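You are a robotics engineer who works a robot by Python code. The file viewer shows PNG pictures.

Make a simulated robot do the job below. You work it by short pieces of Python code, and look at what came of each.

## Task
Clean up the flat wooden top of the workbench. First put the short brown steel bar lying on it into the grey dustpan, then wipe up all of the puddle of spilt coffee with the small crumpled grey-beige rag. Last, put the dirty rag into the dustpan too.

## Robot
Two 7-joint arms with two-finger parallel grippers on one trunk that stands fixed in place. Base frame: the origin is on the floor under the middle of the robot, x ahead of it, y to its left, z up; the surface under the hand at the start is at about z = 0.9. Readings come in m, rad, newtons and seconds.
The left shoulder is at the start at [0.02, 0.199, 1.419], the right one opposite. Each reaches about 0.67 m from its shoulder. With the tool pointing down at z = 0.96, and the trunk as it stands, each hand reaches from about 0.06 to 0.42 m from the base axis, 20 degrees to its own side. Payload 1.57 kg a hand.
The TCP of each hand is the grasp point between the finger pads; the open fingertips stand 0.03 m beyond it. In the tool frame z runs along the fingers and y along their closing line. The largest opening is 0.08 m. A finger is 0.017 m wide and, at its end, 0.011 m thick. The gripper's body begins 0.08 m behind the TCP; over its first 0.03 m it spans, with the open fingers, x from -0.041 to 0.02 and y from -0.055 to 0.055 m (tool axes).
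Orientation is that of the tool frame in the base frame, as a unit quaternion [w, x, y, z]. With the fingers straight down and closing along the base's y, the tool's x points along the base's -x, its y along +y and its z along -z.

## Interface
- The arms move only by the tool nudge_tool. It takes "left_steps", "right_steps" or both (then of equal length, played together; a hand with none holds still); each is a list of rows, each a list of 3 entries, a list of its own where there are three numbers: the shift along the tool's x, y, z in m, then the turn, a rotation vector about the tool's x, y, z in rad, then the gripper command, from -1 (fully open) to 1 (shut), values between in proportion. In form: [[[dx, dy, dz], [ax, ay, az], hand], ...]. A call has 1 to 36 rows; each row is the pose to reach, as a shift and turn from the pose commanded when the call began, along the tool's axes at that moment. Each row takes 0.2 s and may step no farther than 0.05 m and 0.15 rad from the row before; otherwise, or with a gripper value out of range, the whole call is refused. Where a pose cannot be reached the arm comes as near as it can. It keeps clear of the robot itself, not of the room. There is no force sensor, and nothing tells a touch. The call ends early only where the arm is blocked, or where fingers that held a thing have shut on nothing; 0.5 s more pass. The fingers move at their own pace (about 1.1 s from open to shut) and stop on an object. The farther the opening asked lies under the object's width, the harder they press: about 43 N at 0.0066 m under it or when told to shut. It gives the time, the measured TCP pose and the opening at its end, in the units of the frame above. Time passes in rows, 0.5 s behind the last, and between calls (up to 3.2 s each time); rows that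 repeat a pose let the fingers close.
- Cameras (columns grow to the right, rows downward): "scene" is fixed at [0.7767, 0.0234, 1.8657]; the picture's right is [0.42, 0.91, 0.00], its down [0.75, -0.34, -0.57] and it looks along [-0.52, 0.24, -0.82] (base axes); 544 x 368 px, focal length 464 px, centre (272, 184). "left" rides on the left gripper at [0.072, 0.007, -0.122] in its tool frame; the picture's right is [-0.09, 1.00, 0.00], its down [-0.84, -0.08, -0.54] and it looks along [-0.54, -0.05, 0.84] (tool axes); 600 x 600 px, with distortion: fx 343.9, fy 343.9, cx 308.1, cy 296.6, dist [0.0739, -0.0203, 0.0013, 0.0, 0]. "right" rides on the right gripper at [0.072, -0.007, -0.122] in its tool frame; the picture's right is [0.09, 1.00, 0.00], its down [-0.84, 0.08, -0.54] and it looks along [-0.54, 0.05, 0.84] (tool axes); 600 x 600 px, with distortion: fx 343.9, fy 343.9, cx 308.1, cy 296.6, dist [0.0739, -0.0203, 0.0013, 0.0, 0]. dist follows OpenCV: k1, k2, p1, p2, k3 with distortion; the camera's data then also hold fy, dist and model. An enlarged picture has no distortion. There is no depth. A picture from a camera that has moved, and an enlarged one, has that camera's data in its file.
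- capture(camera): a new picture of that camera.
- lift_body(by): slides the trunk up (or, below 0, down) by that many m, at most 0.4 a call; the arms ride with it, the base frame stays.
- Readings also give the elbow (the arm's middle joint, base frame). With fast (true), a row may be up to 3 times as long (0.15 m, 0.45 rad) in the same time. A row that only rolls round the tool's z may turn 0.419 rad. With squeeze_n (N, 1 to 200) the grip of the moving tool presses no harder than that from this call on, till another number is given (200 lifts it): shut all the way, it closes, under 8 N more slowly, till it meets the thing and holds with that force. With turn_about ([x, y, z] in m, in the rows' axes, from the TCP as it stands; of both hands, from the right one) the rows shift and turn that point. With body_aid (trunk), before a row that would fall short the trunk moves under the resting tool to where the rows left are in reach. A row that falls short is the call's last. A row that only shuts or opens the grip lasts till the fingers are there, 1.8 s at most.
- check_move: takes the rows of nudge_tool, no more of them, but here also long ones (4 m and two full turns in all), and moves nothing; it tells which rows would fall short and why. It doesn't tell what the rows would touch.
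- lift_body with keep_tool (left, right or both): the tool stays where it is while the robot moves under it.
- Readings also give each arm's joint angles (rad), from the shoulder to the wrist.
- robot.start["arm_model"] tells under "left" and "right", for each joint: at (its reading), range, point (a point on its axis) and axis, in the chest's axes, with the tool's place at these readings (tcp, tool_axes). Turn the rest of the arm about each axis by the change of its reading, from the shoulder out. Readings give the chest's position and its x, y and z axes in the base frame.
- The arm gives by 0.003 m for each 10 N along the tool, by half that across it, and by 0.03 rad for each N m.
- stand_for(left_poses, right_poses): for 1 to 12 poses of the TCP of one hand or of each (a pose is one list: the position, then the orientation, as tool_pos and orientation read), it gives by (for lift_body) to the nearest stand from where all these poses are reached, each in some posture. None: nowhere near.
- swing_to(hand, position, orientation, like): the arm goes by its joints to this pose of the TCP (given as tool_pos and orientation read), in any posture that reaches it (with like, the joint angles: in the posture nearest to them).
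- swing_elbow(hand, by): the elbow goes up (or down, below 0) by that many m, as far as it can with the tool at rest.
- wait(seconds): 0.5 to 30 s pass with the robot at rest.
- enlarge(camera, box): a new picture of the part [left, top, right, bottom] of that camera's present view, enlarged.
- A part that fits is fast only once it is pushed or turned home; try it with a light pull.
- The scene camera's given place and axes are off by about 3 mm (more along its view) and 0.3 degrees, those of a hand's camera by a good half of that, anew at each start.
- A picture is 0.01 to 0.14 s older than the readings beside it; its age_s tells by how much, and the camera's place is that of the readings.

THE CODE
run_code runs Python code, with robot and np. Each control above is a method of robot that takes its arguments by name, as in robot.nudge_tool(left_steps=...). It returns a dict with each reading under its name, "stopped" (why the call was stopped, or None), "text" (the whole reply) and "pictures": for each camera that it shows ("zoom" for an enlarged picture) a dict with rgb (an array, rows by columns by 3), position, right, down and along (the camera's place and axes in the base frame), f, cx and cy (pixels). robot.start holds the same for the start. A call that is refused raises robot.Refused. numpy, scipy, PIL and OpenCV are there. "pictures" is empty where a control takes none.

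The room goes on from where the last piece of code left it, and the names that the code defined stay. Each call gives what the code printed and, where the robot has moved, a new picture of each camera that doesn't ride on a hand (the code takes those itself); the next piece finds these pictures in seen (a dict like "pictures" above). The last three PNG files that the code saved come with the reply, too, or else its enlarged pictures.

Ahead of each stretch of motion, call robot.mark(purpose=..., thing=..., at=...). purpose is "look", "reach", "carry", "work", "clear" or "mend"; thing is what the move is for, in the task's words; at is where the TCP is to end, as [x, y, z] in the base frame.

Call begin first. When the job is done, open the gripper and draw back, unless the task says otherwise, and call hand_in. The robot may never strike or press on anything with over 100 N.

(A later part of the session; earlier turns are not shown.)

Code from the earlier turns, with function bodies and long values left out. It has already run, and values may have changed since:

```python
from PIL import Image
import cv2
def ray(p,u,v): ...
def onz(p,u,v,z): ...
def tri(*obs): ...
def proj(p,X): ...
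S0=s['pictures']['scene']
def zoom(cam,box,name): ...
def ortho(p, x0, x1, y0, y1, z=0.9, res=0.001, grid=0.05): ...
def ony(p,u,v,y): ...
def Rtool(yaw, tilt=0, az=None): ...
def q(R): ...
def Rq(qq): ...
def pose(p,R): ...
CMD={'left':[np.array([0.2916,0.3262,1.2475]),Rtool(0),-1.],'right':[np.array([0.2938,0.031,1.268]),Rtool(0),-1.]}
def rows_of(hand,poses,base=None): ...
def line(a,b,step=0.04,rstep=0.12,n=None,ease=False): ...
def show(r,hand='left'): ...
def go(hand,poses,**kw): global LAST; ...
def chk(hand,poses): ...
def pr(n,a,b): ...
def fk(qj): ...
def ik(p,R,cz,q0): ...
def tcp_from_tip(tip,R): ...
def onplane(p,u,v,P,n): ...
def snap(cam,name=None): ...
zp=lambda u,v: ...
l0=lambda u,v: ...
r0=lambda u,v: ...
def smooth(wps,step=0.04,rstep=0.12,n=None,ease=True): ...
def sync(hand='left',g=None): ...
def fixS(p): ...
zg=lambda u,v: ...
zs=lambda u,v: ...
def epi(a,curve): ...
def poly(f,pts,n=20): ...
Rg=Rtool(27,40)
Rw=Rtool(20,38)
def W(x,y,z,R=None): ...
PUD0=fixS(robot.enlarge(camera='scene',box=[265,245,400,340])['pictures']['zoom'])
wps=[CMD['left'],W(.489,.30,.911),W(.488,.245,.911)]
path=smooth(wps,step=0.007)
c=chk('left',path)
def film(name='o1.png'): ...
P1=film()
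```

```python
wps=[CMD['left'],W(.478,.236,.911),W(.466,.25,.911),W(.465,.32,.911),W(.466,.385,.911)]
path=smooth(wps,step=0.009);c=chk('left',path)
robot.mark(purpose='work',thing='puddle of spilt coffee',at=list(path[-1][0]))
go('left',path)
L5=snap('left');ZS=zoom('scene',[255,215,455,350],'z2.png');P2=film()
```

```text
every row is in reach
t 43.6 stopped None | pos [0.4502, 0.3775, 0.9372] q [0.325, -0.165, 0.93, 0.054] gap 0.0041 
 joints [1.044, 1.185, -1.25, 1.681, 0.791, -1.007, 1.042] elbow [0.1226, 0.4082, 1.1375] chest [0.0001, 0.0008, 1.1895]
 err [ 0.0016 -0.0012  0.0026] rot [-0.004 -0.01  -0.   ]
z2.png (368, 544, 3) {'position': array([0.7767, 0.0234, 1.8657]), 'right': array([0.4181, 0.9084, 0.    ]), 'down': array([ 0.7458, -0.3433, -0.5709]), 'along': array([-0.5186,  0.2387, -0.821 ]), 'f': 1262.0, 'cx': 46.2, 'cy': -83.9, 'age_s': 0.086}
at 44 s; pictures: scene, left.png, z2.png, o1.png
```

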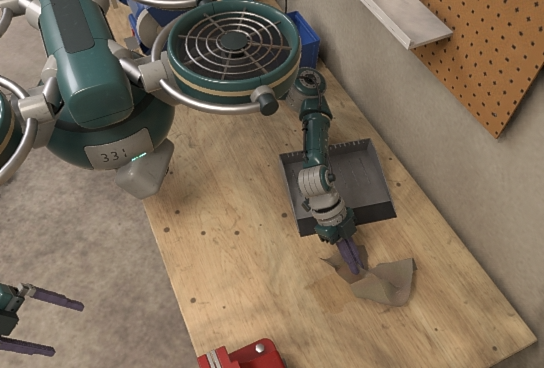

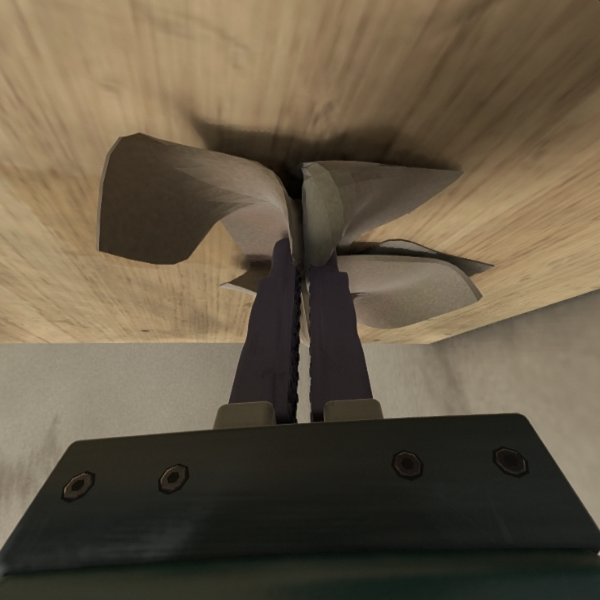

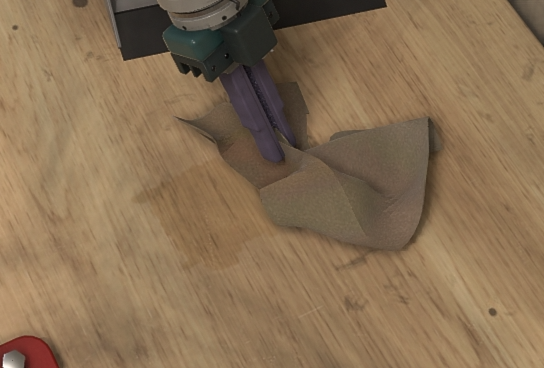

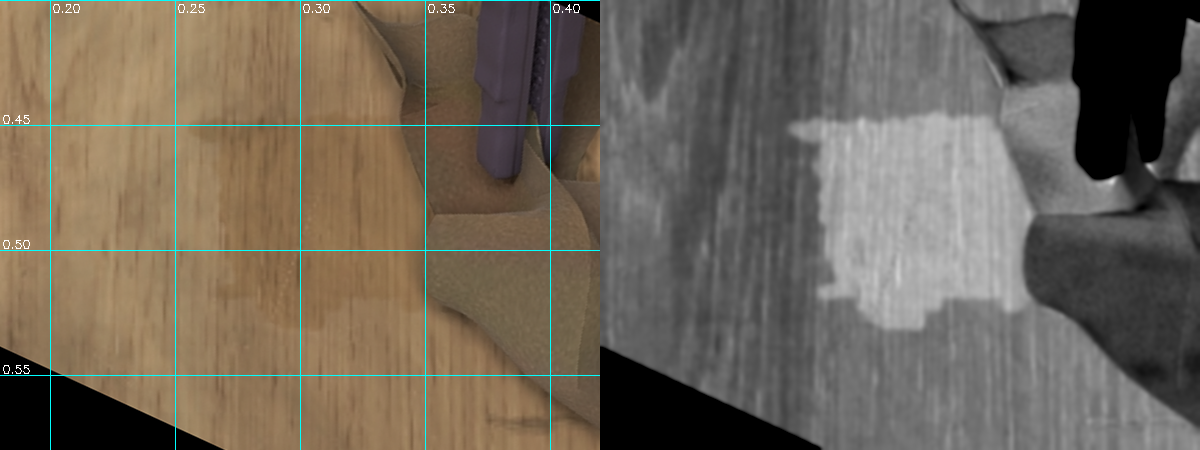

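```python
def stat(p,box):
    A=ortho(p,*box,res=.0005,grid=0).astype(float).reshape(-1,3).mean(0);return A.round(1),round(float(np.log(A[0]/A[2])),3)
for n,b in dict(inA=(.455,.48,.305,.33),ref=(.54,.57,.2,.23),inB=(.495,.515,.28,.33),ref2=(.425,.44,.30,.32)).items():
    print(n,stat(PUD0,b),stat(P1,b),stat(P2,b))
ZS=zoom('scene',[290,260,380,322],'z2.png');Image.open('z2.png').resize((1088,736),Image.LANCZOS).save('z2.png')
ZR=zoom('right',[425,220,525,320],'z3.png')
ZL=zoom('left',[0,100,260,360],'z1.png')
```

```text
inA (array([90.5, 56.9, 28.6]), 1.151) (array([134.5, 104.1,  71.1]), 0.637) (array([138.7, 108.2,  75.3]), 0.611)
ref (array([69.7, 57.5, 43.2]), 0.479) (array([68.7, 56.7, 42.6]), 0.479) (array([69.9, 57.7, 43.3]), 0.479)
inB (array([82.7, 48.1, 20.3]), 1.403) (array([114.1,  99.4,  81.6]), 0.336) (array([139.2, 108.6,  75.5]), 0.612)
ref2 (array([148.1, 119.9,  88. ]), 0.52) (array([114.1,  91. ,  65.6]), 0.554) (array([144.8, 116.7,  85.7]), 0.524)
z2.png (368, 544, 3) {'position': array([0.7767, 0.0234, 1.8657]), 'right': array([0.4181, 0.9084, 0.    ]), 'down': array([ 0.7458, -0.3433, -0.5709]), 'along': array([-0.5186,  0.2387, -0.821 ]), 'f': 2753.9, 'cx': -101.9, 'cy': -451.1, 'age_s': 0.086}
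z3.png (600, 600, 3) {'position': array([ 0.2982, -0.3026,  1.1184]), 'right': array([-0.5449,  0.7548,  0.3652]), 'down': array([0.5802, 0.0249, 0.8141]), 'along': array([ 0.6054,  0.6555, -0.4514]), 'f': 2083.4, 'cx': -691.1, 'cy': 459.5, 'age_s': 0.025}
z1.png (600, 600, 3) {'position': array([0.3237, 0.338 , 0.9869]), 'right': array([-0.2728,  0.9607,  0.0503]), 'down': array([0.3215, 0.0418, 0.946 ]), 'along': array([ 0.9067,  0.2743, -0.3204]), 'f': 806.6, 'cx': 697.5, 'cy': 451.8, 'age_s': 0.017}
at 44 s; pictures: z2.png, z3.png, z1.png
```

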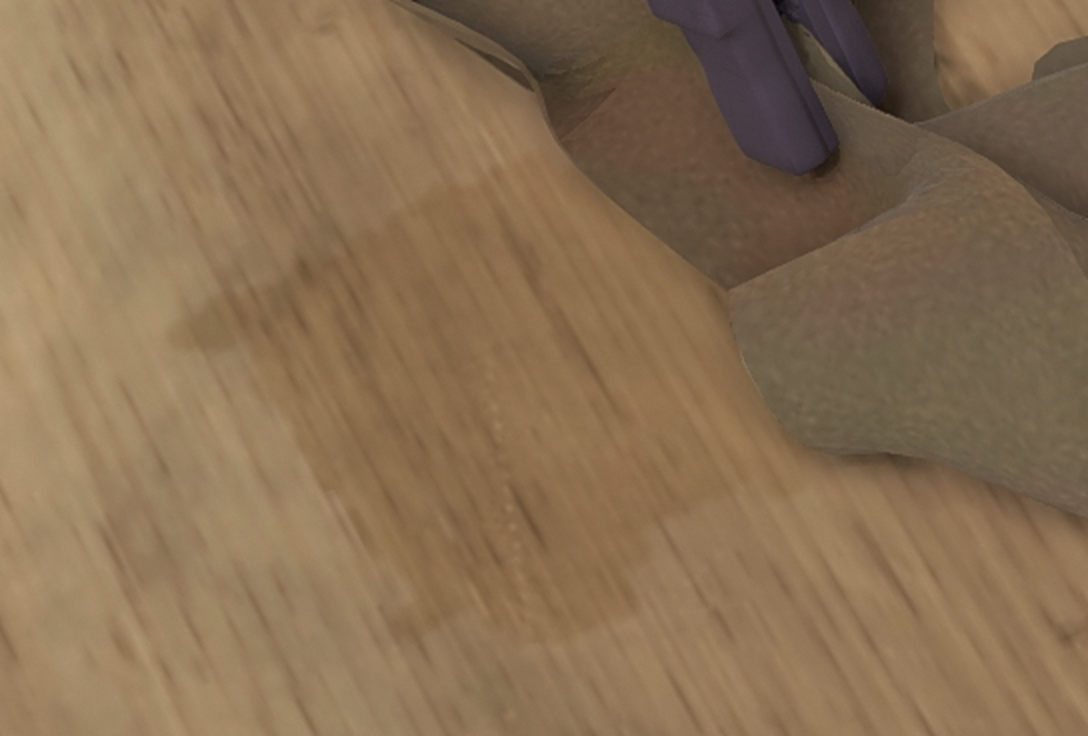

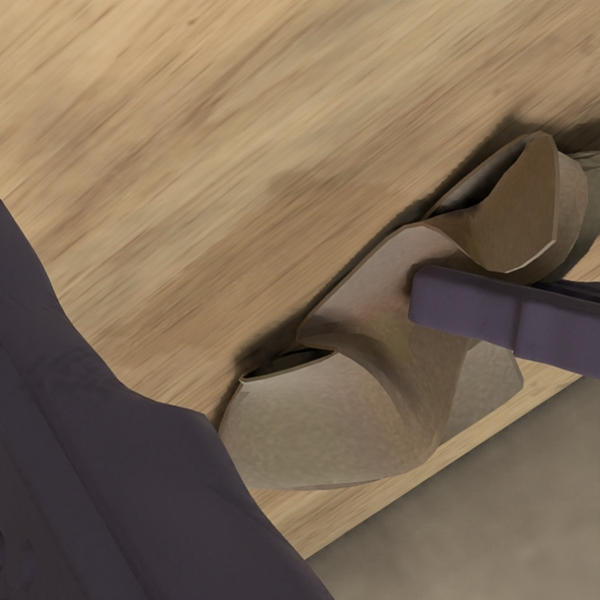

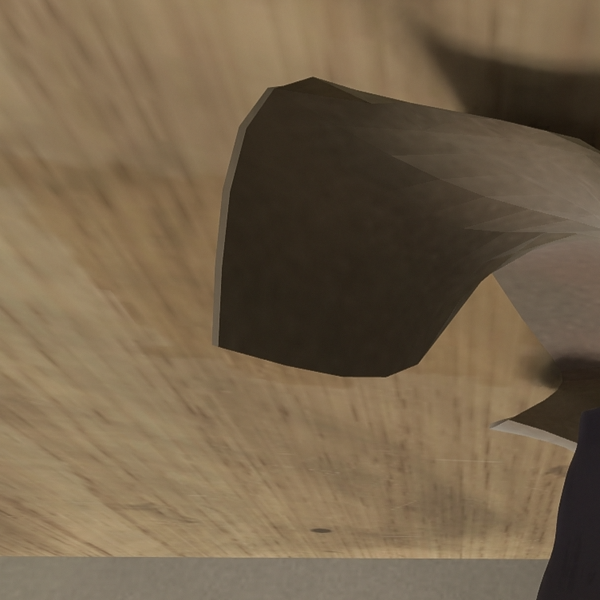

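```python
z=.9105
wps=[CMD['left'],W(.49,.388,z),W(.514,.37,z),W(.517,.31,z),W(.515,.255,z),W(.505,.243,z),W(.495,.255,z),W(.494,.32,z),W(.492,.388,z)]
path=smooth(wps,step=0.0108);print(len(path));c=chk('left',path)
robot.mark(purpose='work',thing='puddle of spilt coffee',at=list(path[-1][0]))
go('left',path)
ZS=zoom('scene',[255,215,455,350],'z2.png');P3=film()
for n,b in dict(inA=(.455,.48,.305,.33),inB=(.495,.515,.28,.33),ref2=(.425,.44,.28,.31),ref3=(.535,.55,.28,.32)).items():
    print(n,stat(PUD0,b),stat(P2,b),stat(P3,b))
```

```text
34
every row is in reach
t 50.6 stopped None | pos [0.4763, 0.3795, 0.9373] q [0.325, -0.165, 0.93, 0.054] gap 0.0041 
 joints [1.045, 1.079, -1.194, 1.513, 0.813, -1.004, 0.935] elbow [0.1429, 0.399, 1.1297] chest [0.0007, -0.0005, 1.1901]
 err [ 0.0017 -0.0022  0.0032] rot [-0.004 -0.01  -0.   ]
z2.png (368, 544, 3) {'position': array([0.7767, 0.0234, 1.8657]), 'right': array([0.4181, 0.9084, 0.    ]), 'down': array([ 0.7458, -0.3433, -0.5709]), 'along': array([-0.5186,  0.2387, -0.821 ]), 'f': 1262.0, 'cx': 46.2, 'cy': -83.9, 'age_s': 0.078}
inA (array([90.5, 56.9, 28.6]), 1.151) (array([138.7, 108.2,  75.3]), 0.611) (array([140.7, 111.2,  79.4]), 0.572)
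inB (array([82.7, 48.1, 20.3]), 1.403) (array([139.2, 108.6,  75.5]), 0.612) (array([142.4, 112.7,  80.3]), 0.573)
ref2 (array([144.7, 116.7,  85.9]), 0.521) (array([142.1, 114.3,  84.3]), 0.522) (array([142.4, 114.7,  84.6]), 0.521)
ref3 (array([148.1, 120.3,  89.3]), 0.506) (array([147.9, 119.9,  88.8]), 0.51) (array([147.2, 119.3,  88.5]), 0.509)
at 51 s; pictures: scene, z2.png, o1.png
```

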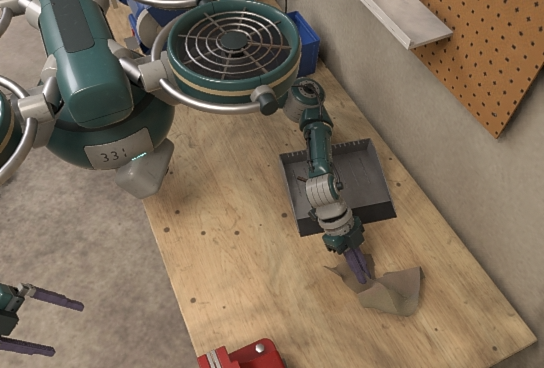

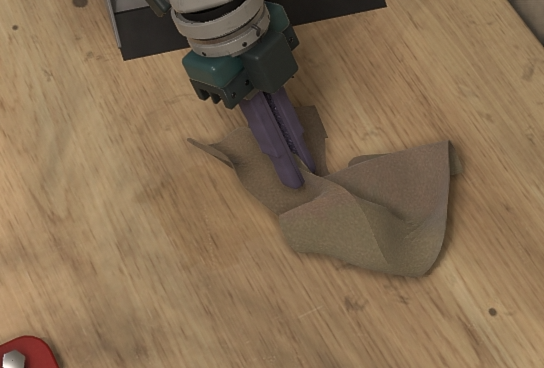

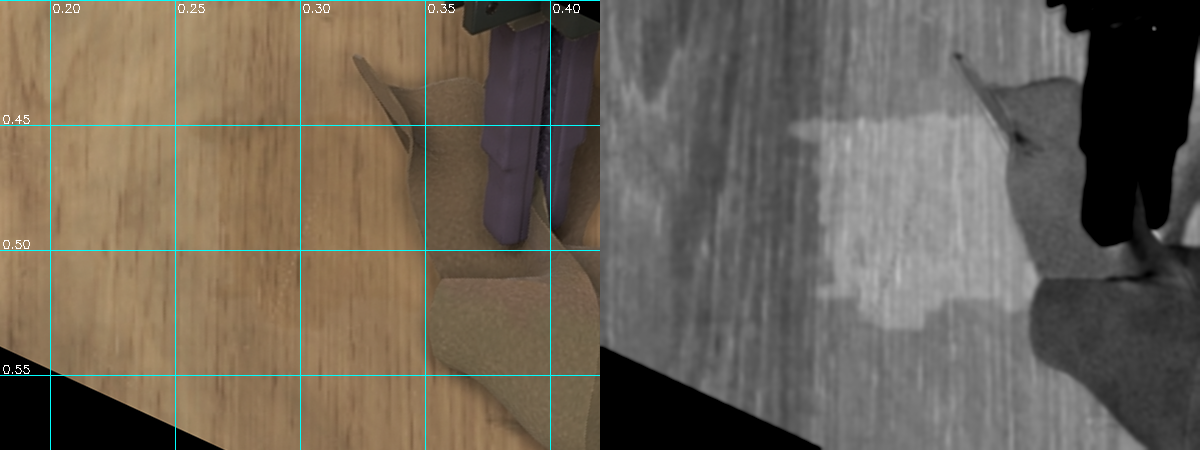

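```python
Rd=Rtool(45,22)
wps=[CMD['left'],W(.49,.39,.955),W(.45,.405,1.025,Rtool(27,34)),W(.36,.43,1.05,Rtool(38,27)),W(.285,.445,1.05,Rd)]
path=smooth(wps,step=0.026);print(len(path));c=chk('left',path)
if 'every row' in c['text']:
    robot.mark(purpose='carry',thing='dirty rag',at=list(path[-1][0]))
    go('left',path)
L6=snap('left');R6=snap('right');P4=film()
```

```text
15
left hand would fall short: row 10, 11, 12, 13, 14, 15 (row 10: the arm would meet the robot's body; short by 0.008 m and 0.017 rad; the last pose is in reach with the trunk moved by 0.05 m; with body_aid the robot looks for a place from which the rows are in reach)
at 51 s; pictures: scene, left.png, right.png, o1.png
```

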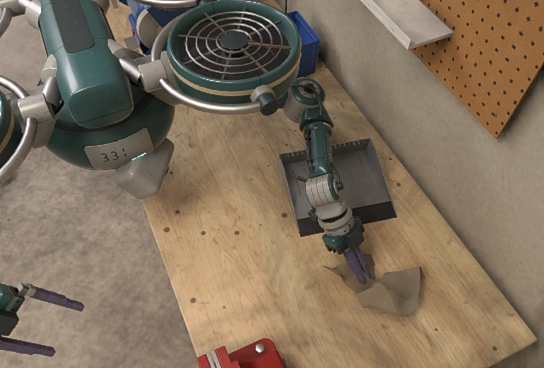

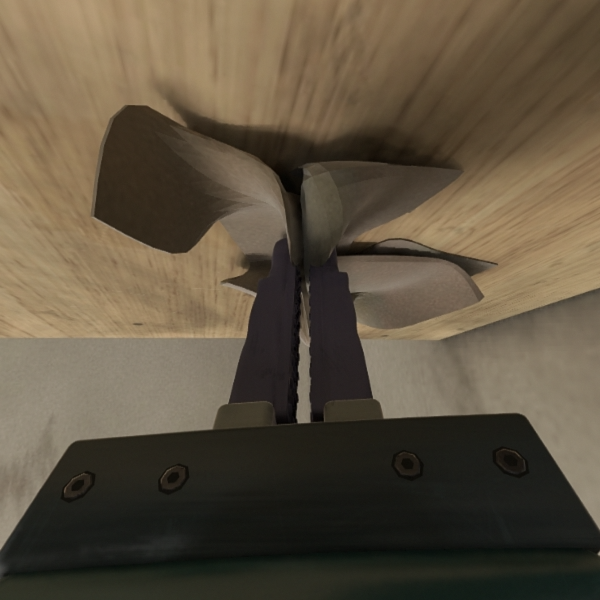

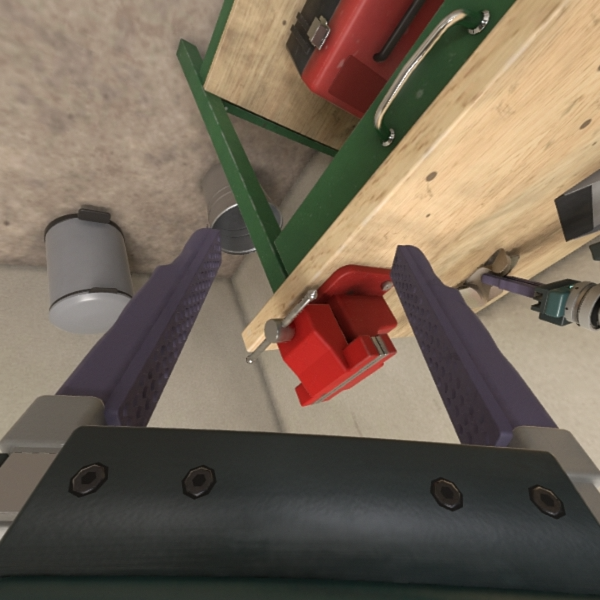

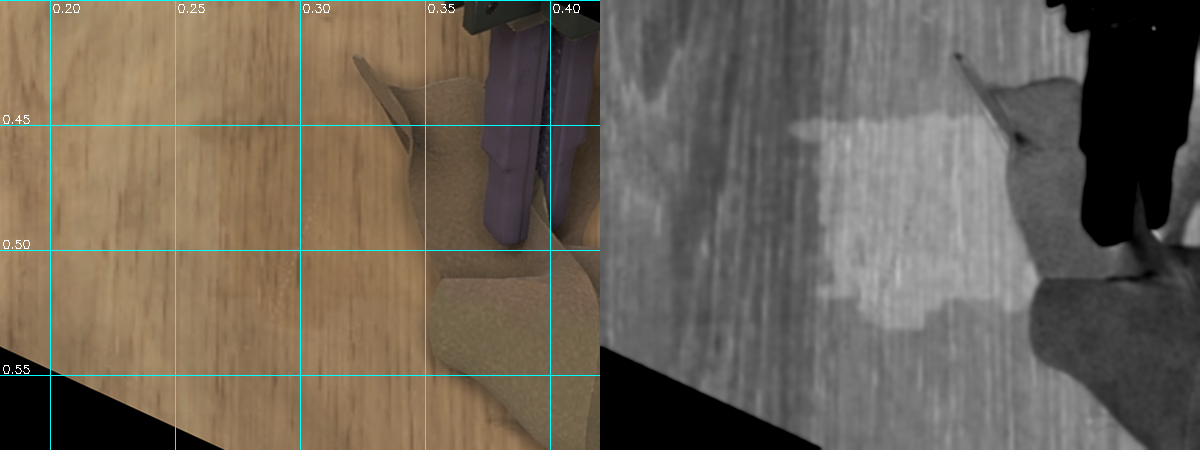

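```python
robot.mark(purpose='carry',thing='dirty rag',at=[0.23,0.44,0.96])
r=robot.lift_body(by=0.12);LAST=r;show(r);sync(g=1.)
L6=snap('left');R6=snap('right');ZS=zoom('scene',[255,175,475,350],'z2.png')
```

```text
t 52.7 stopped None | pos [0.4746, 0.3821, 1.0537] q [0.321, -0.167, 0.931, 0.058] gap 0.0041 
 joints [1.08, 1.082, -1.253, 1.504, 0.824, -0.988, 0.951] elbow [0.1424, 0.401, 1.2558] chest [0.0009, 0.0003, 1.3107]
z2.png (368, 544, 3) {'position': array([0.7767, 0.0234, 1.8657]), 'right': array([0.4181, 0.9084, 0.    ]), 'down': array([ 0.7458, -0.3433, -0.5709]), 'along': array([-0.5186,  0.2387, -0.821 ]), 'f': 975.7, 'cx': 76.4, 'cy': 18.9, 'age_s': 0.125}
at 53 s; pictures: scene, left.png, right.png, z2.png
```

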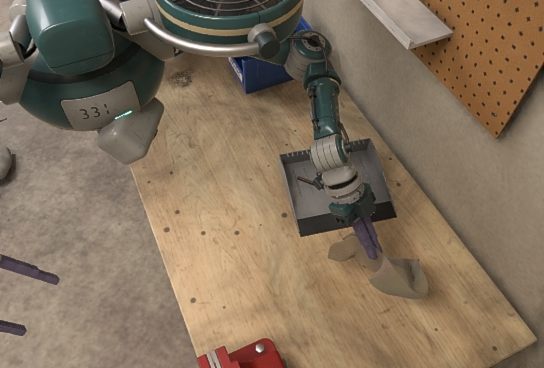

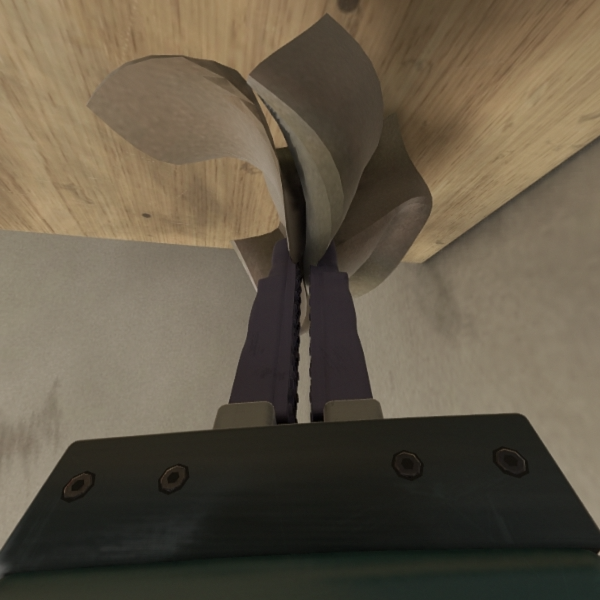

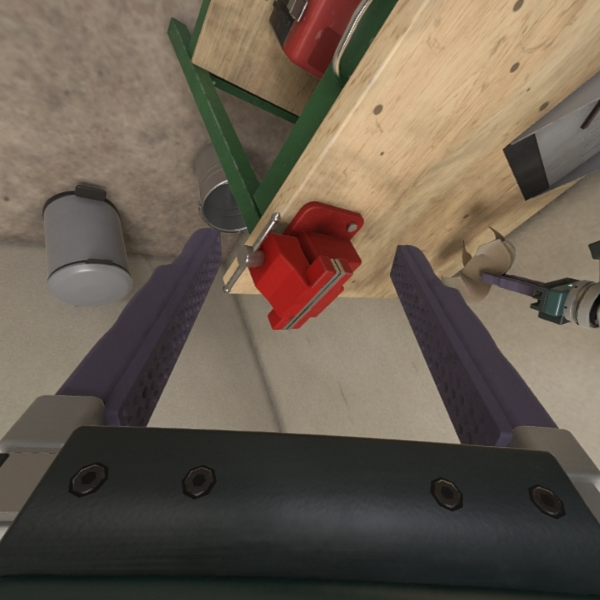

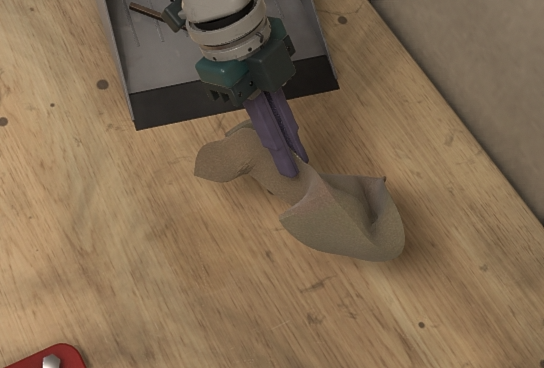

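```python
P4=film()
ZRr=zoom('right',[430,210,540,320],'z3.png')
ZSr=fixS(zoom('scene',[318,222,442,306],'z2.png'));Image.open('z2.png').resize((1088,736),Image.LANCZOS).save('z2.png')
ZSc=fixS(ZS)
print('A',tri((L6,87,105),(ZSc,195,175)))
print('flap',tri((L6,234,240),(ZSc,279,218)))
print('tip',CMD['left'][0]+CMD['left'][1].apply([0,0,.03]))
```

```text
z3.png (600, 600, 3) {'position': array([ 0.2978, -0.3027,  1.2382]), 'right': array([-0.5453,  0.7528,  0.3687]), 'down': array([0.5824, 0.0239, 0.8126]), 'along': array([ 0.6029,  0.6578, -0.4514]), 'f': 1898.5, 'cx': -654.9, 'cy': 472.4, 'age_s': 0.03}
z2.png (368, 544, 3) {'position': array([0.7767, 0.0234, 1.8657]), 'right': array([0.4181, 0.9084, 0.    ]), 'down': array([ 0.7458, -0.3433, -0.5709]), 'along': array([-0.5186,  0.2387, -0.821 ]), 'f': 2032.6, 'cx': -201.1, 'cy': -166.5, 'age_s': 0.125}
A (array([0.4508, 0.3048, 1.008 ]), [0.0007, 0.0007])
flap (array([0.5237, 0.3548, 1.0107]), [0.0001, 0.0001])
tip [0.49193162 0.3885495  1.03007757]
at 53 s; pictures: o1.png, z3.png, z2.png
```

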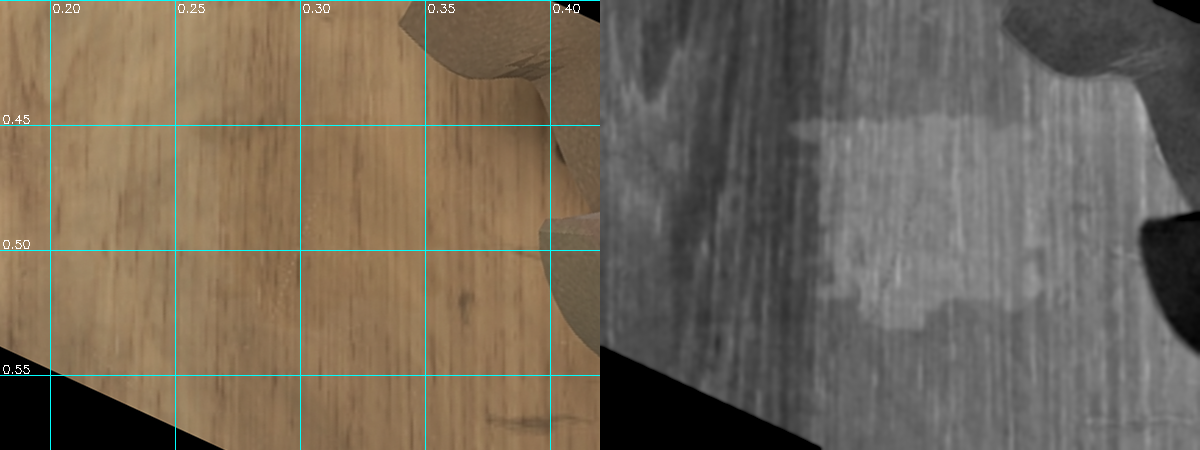

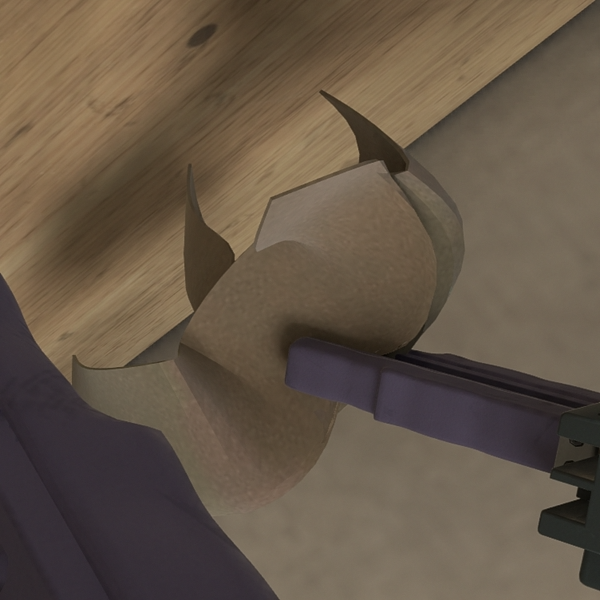

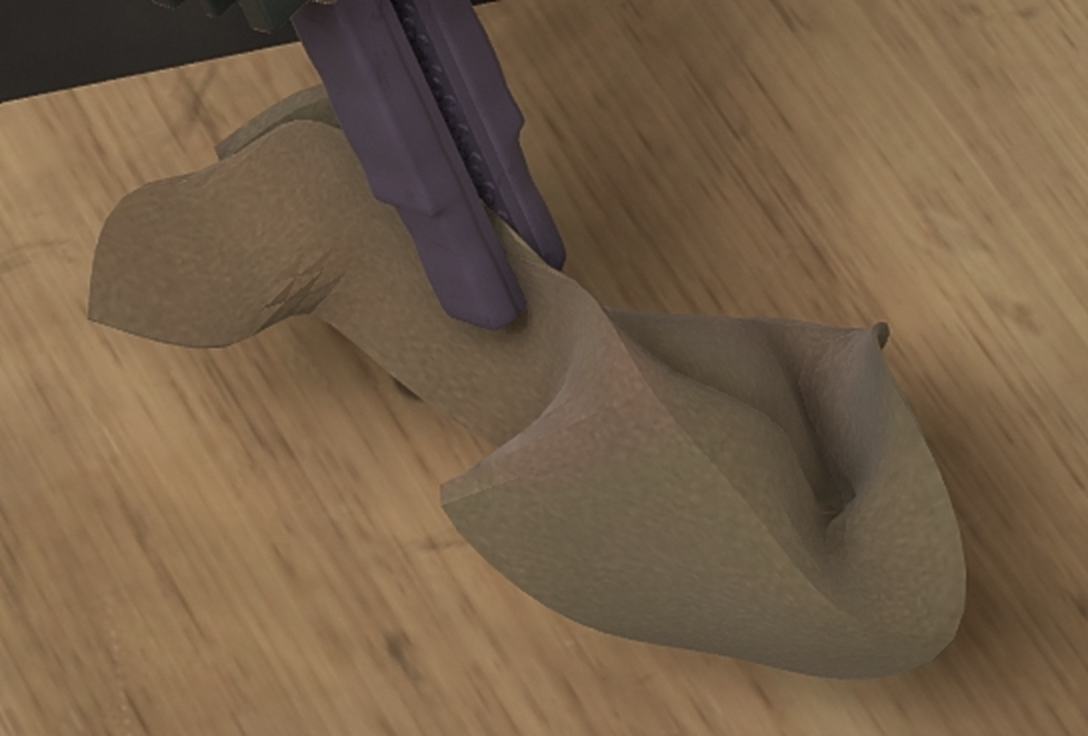

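```python
ok=None
for tl in (28,24,20,15):
    Rd=Rtool(47,tl)
    wps=[CMD['left'],W(.36,.425,1.035,Rtool(34,(38+tl)/2-2)),W(.255,.446,1.03,Rd),W(.234,.449,1.005,Rd)]
    path=smooth(wps,step=0.028);print(tl,len(path));c=chk('left',path+line(path[-1],W(.231,.449,.925,Rd)))
    if 'every row' in c['text']: ok=1;break
if ok:
    robot.mark(purpose='carry',thing='dirty rag',at=list(W(.231,.449,.93,Rd)[0]))
    go('left',path)
    L6=snap('left');ZS=zoom('scene',[260,115,420,245],'z2.png');Image.open('z2.png').resize((1088,736),Image.LANCZOS).save('z2.png')
```

```text
28 13
every row is in reach
t 56.2 stopped None | pos [0.2243, 0.4381, 1.0317] q [0.222, -0.386, 0.89, 0.097] gap 0.0041 
 joints [0.871, 1.88, -1.485, 2.307, 0.719, -0.967, 1.66] elbow [-0.0129, 0.4368, 1.3402] chest [0.0002, 0.0001, 1.3075]
 err [-0.0001 -0.0006  0.0002] rot [ 0.001  0.    -0.002]
z2.png (368, 544, 3) {'position': array([0.7767, 0.0234, 1.8657]), 'right': array([0.4181, 0.9084, 0.    ]), 'down': array([ 0.7458, -0.3433, -0.5709]), 'along': array([-0.5186,  0.2387, -0.821 ]), 'f': 1313.4, 'cx': 79.5, 'cy': 195.3, 'age_s': 0.079}
at 57 s; pictures: scene, left.png, z2.png
```

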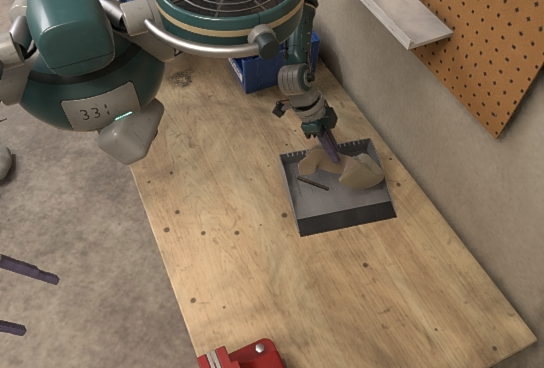

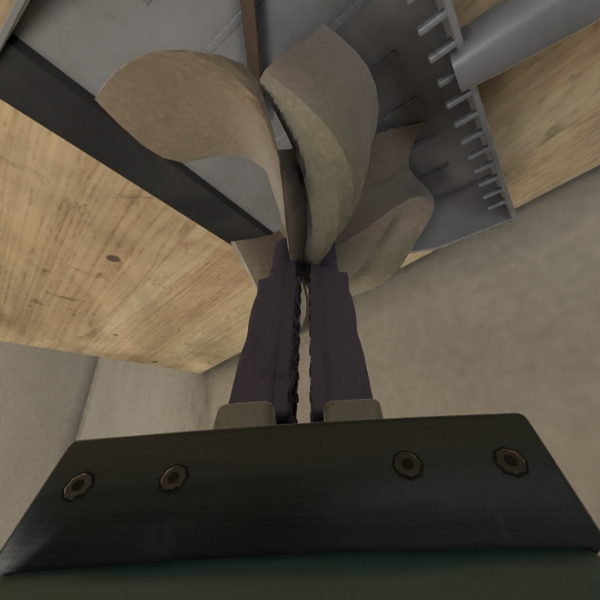

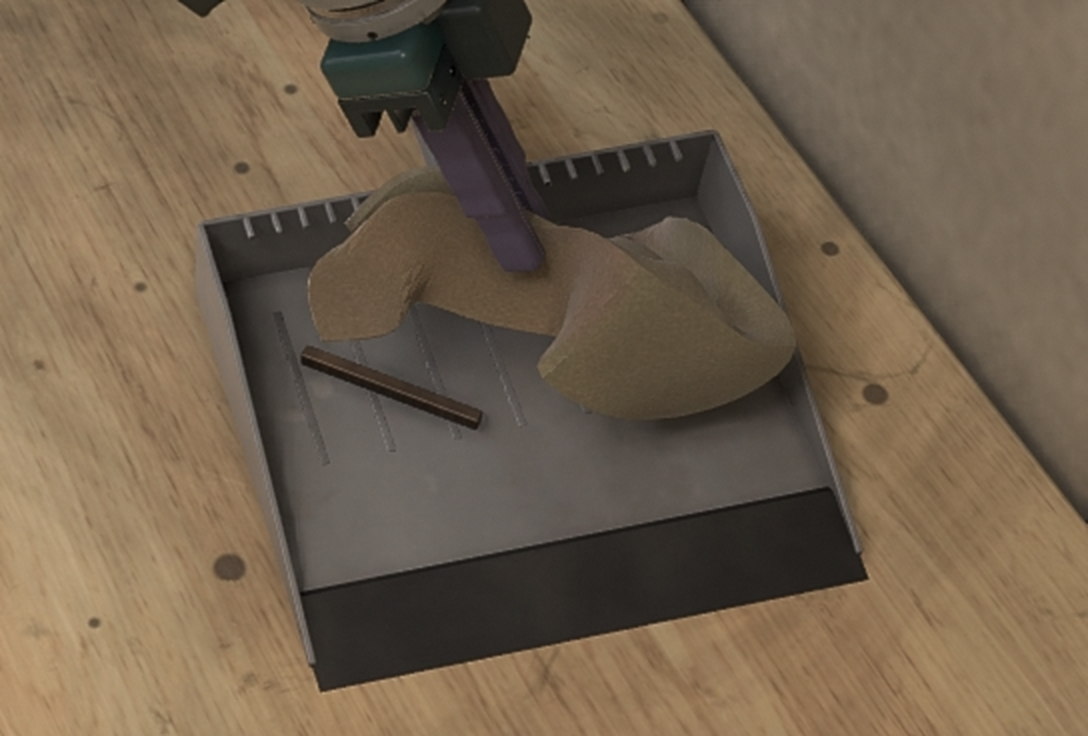

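```python
P5=film()
tgt=W(.229,.448,.933,Rd)
go('left',line(CMD['left'],tgt,n=7,ease=True))
L6=snap('left');ZS=zoom('scene',[260,115,420,245],'z2.png');Image.open('z2.png').resize((1088,736),Image.LANCZOS).save('z2.png')
```

```text
t 59.6 stopped None | pos [0.2197, 0.4383, 0.9585] q [0.222, -0.386, 0.89, 0.097] gap 0.0041 
 joints [0.778, 1.676, -1.667, 2.128, 0.41, -0.866, 1.922] elbow [0.0162, 0.4407, 1.3058] chest [0.0002, 0.0001, 1.3075]
 err [ 0.0003  0.0006 -0.001 ] rot [ 0.001  0.    -0.002]
z2.png (368, 544, 3) {'position': array([0.7767, 0.0234, 1.8657]), 'right': array([0.4181, 0.9084, 0.    ]), 'down': array([ 0.7458, -0.3433, -0.5709]), 'along': array([-0.5186,  0.2387, -0.821 ]), 'f': 1313.4, 'cx': 79.5, 'cy': 195.3, 'age_s': 0.123}
at 60 s; pictures: scene, o1.png, left.png, z2.png
```

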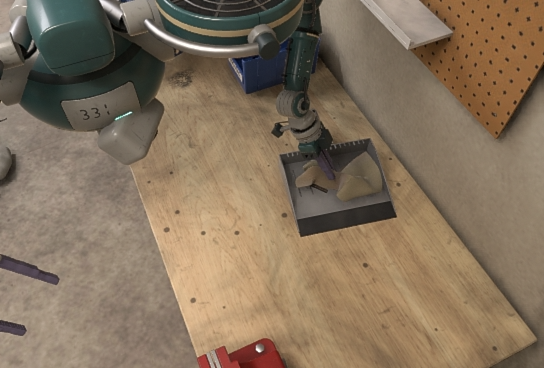

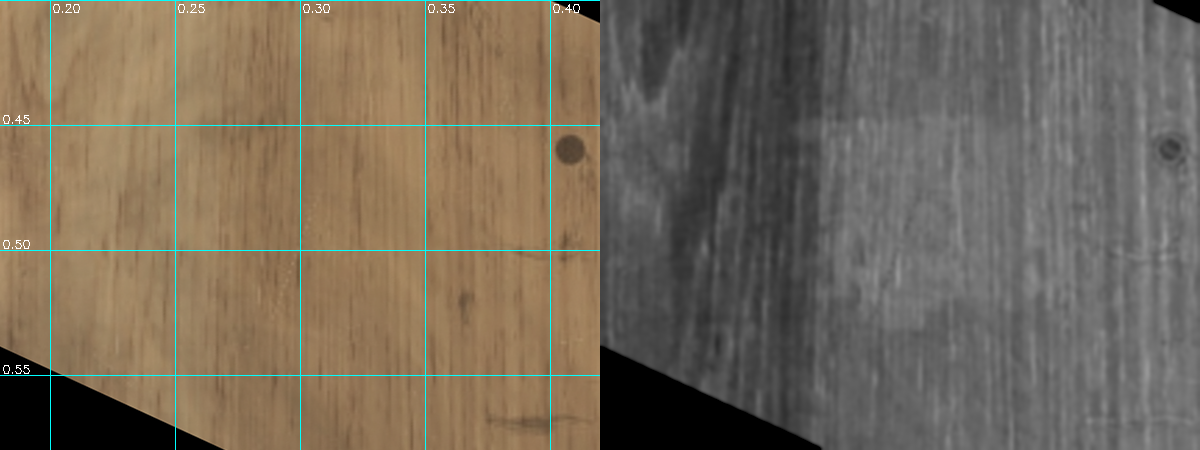

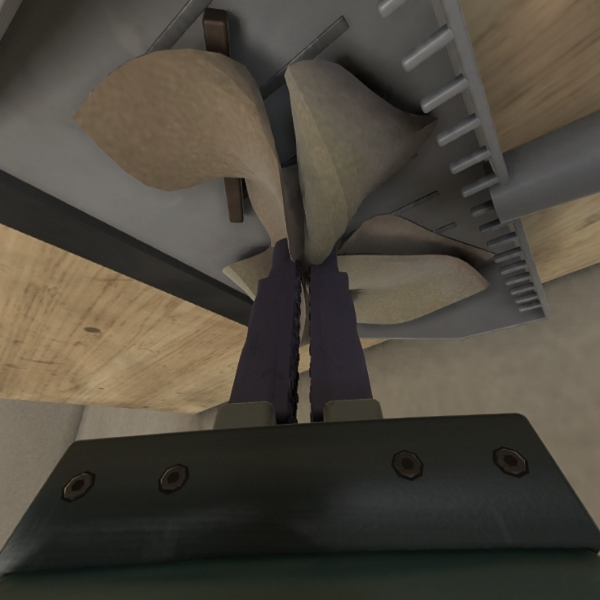

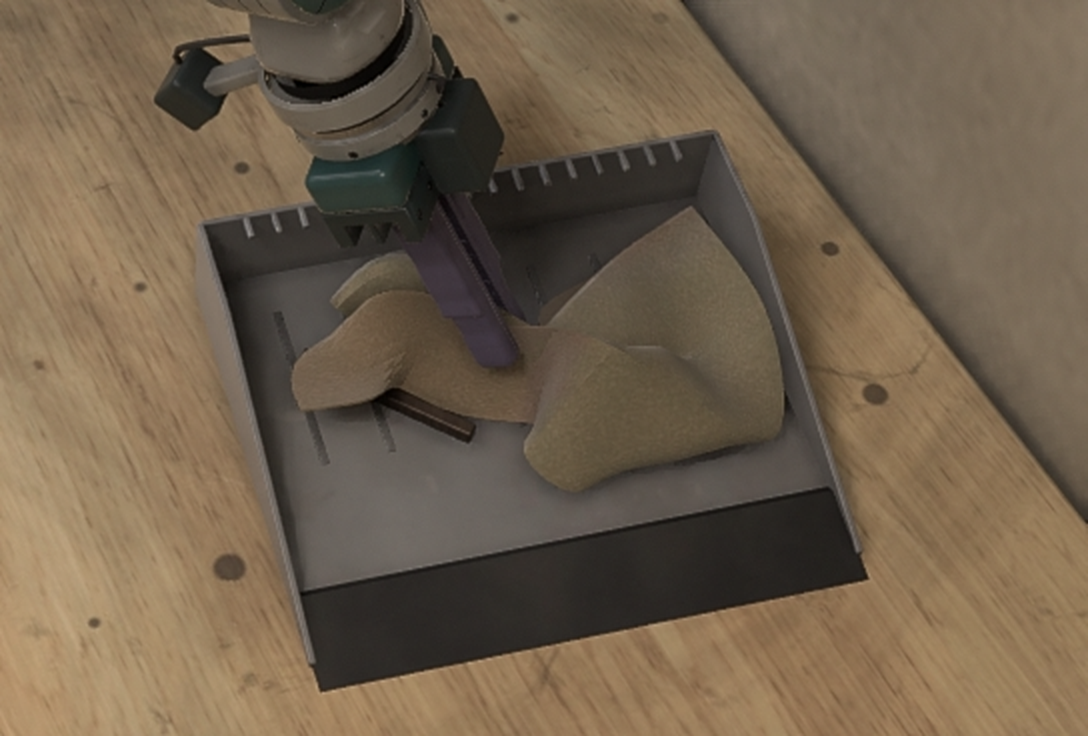

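```python
p0=CMD['left'][0].copy()
up=[p0+[0.0,-0.025,0.125],Rtool(45,18),-1.]
wps=[[p0,Rd,-0.1],[p0+[-0.008,-0.012,0.05],Rd,-0.3],up]
path=[[p0,Rd,-0.1]]+smooth(wps,step=0.025)
c=chk('left',path)
if 'every row' in c['text']:
    robot.mark(purpose='clear',thing='dirty rag',at=list(up[0]))
    go('left',path)
    L6=snap('left');ZS=zoom('scene',[260,115,420,245],'z2.png');Image.open('z2.png').resize((1088,736),Image.LANCZOS).save('z2.png');P6=film()
```

```text
every row is in reach
t 62.9 stopped None | pos [0.2194, 0.4134, 1.0852] q [0.142, -0.377, 0.913, 0.06] gap 0.0782 
 joints [0.939, 1.953, -1.211, 2.332, 1.253, -1.152, 1.321] elbow [-0.0277, 0.428, 1.353] chest [-0.0009, 0.0002, 1.3082]
 err [0.     0.0007 0.0007] rot [-0.001  0.005 -0.002]
z2.png (368, 544, 3) {'position': array([0.7767, 0.0234, 1.8657]), 'right': array([0.4181, 0.9084, 0.    ]), 'down': array([ 0.7458, -0.3433, -0.5709]), 'along': array([-0.5186,  0.2387, -0.821 ]), 'f': 1313.4, 'cx': 79.5, 'cy': 195.3, 'age_s': 0.126}
at 63 s; pictures: scene, left.png, z2.png, o1.png
```

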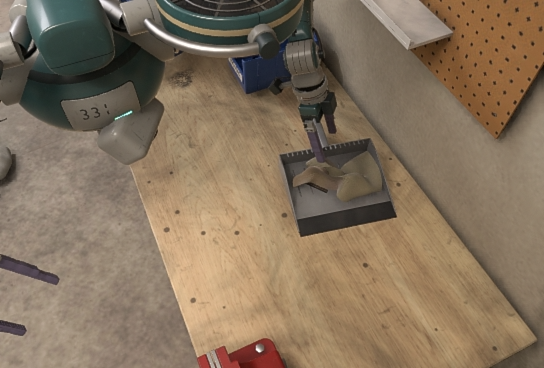

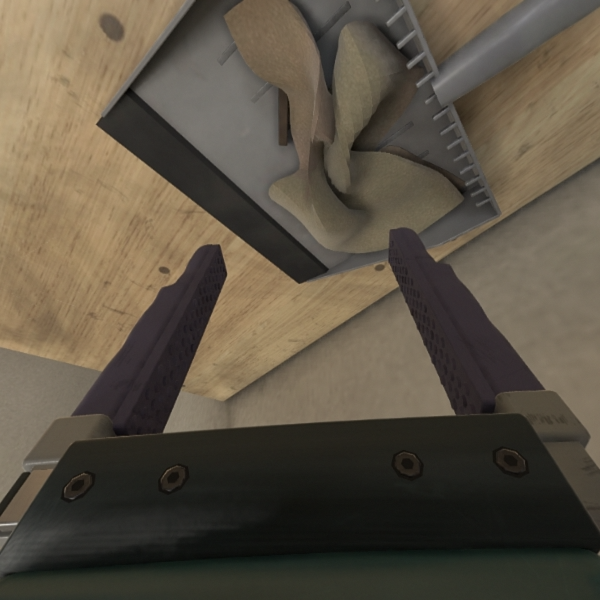

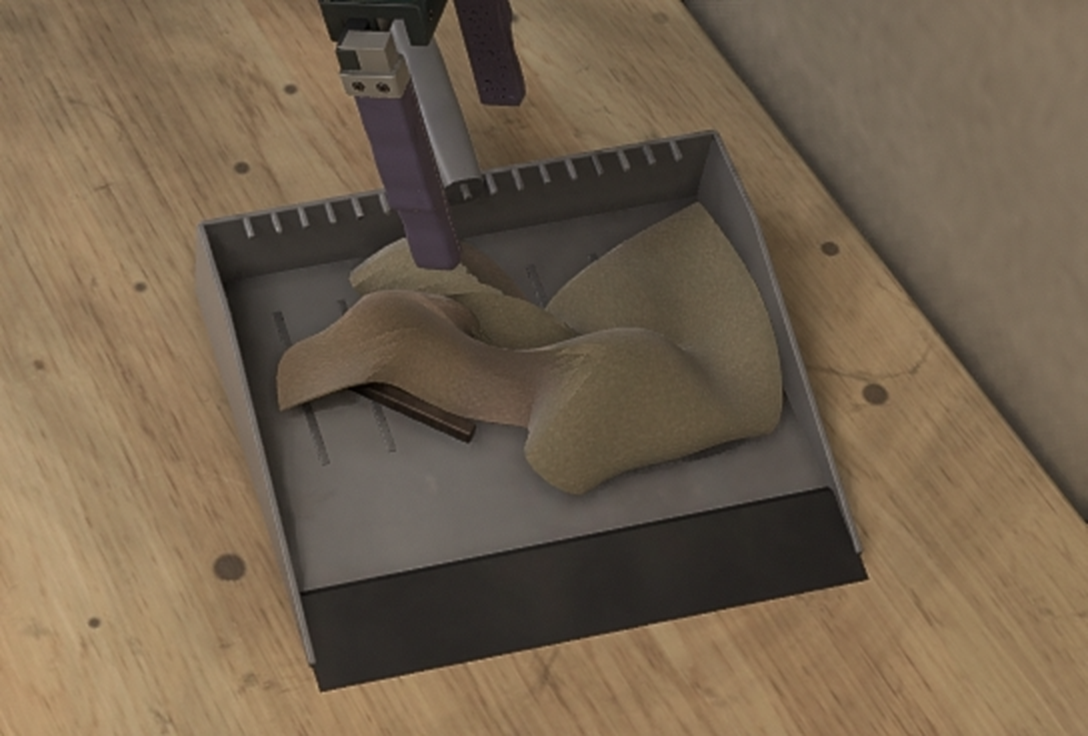

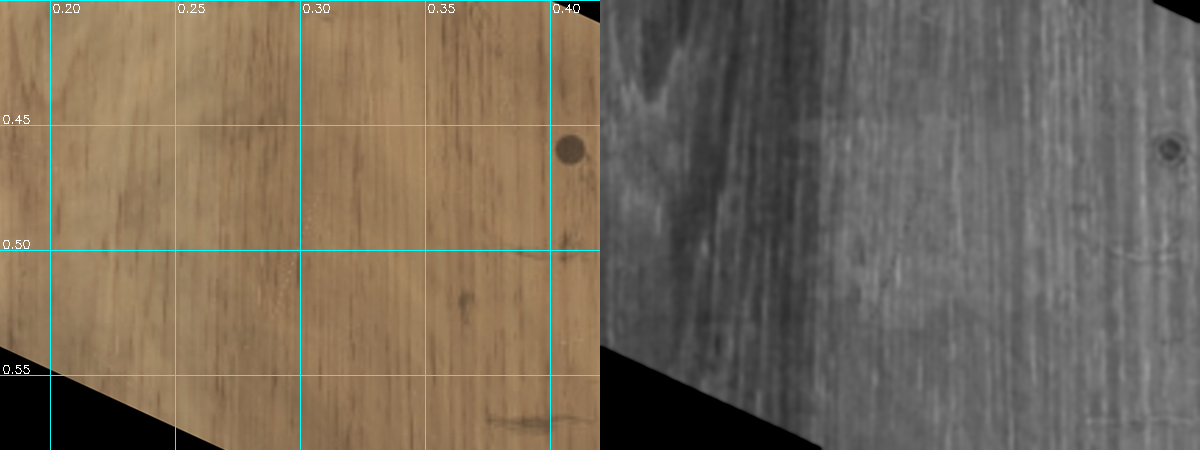

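```python
SE=robot.capture(camera='scene')['pictures']['scene']
Image.fromarray(np.hstack([S0['rgb'],SE['rgb']])).resize((1632,552),Image.LANCZOS).save('z1.png')
ZS=zoom('scene',[240,205,480,368],'z2.png');Image.open('z2.png').resize((1088,736),Image.LANCZOS).save('z2.png')
```

```text
z2.png (368, 544, 3) {'position': array([0.7767, 0.0234, 1.8657]), 'right': array([0.4181, 0.9084, 0.    ]), 'down': array([ 0.7458, -0.3433, -0.5709]), 'along': array([-0.5186,  0.2387, -0.821 ]), 'f': 1047.5, 'cx': 73.3, 'cy': -47.4, 'age_s': 0.126}
at 63 s; pictures: z1.png, z2.png
```

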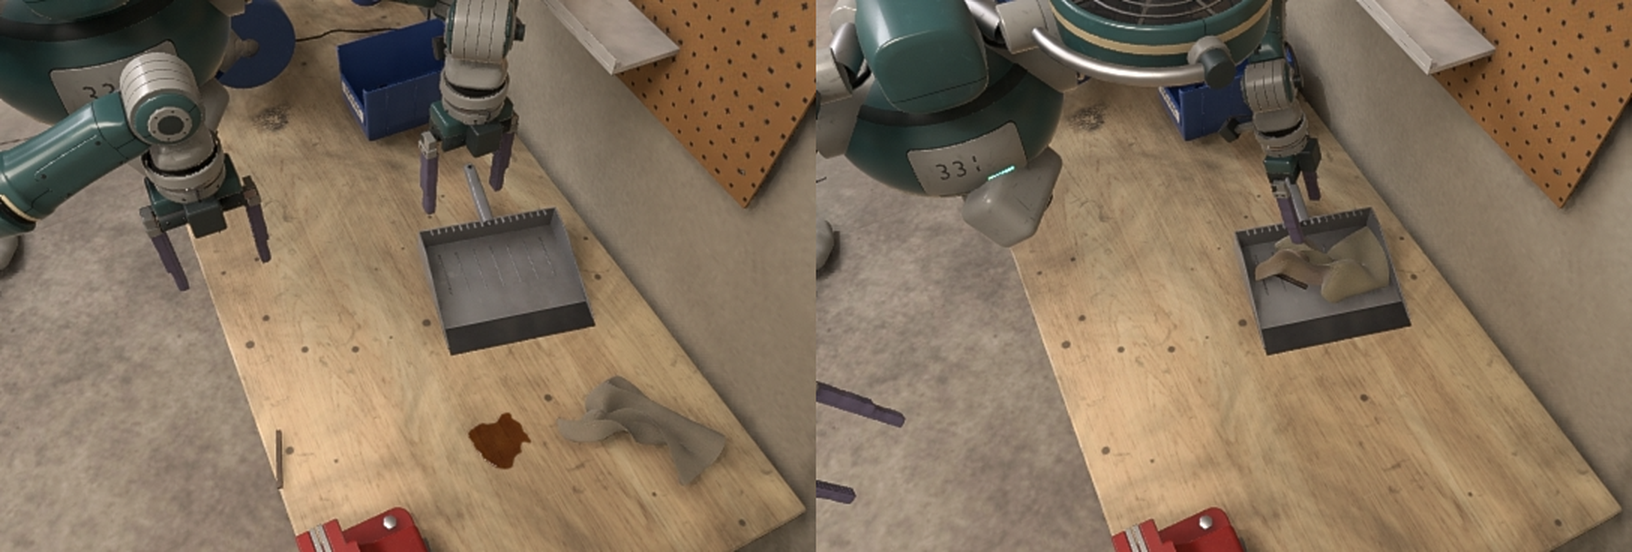

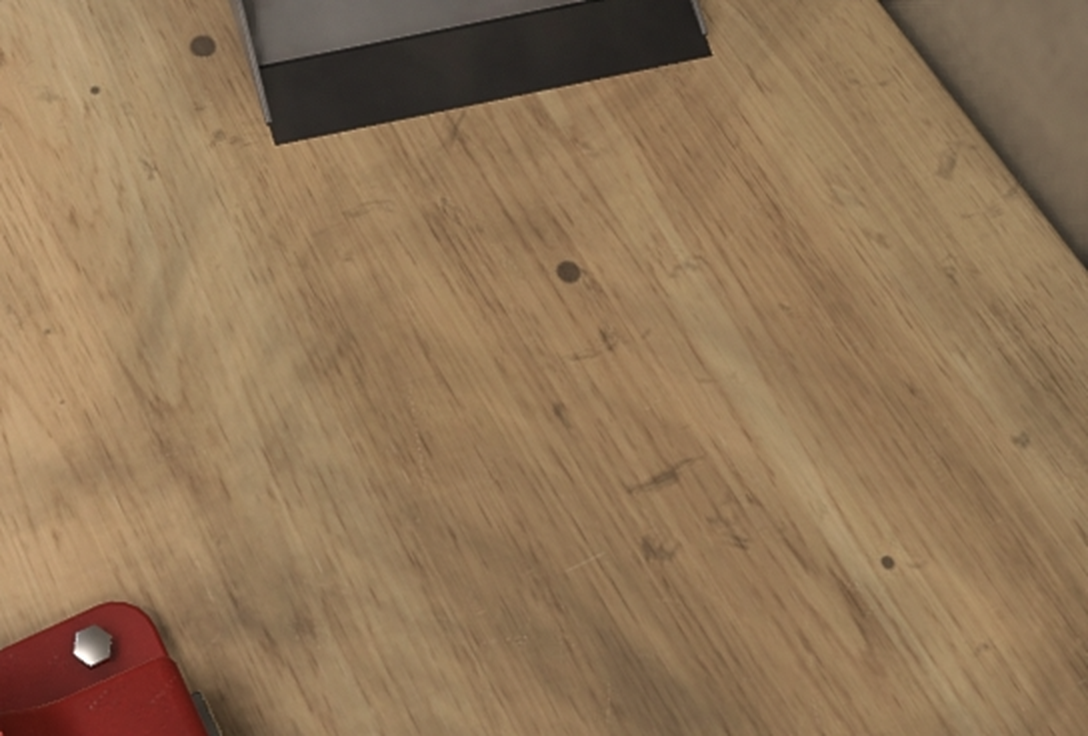

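Request:
hand_in()

```text
Handed in.
```

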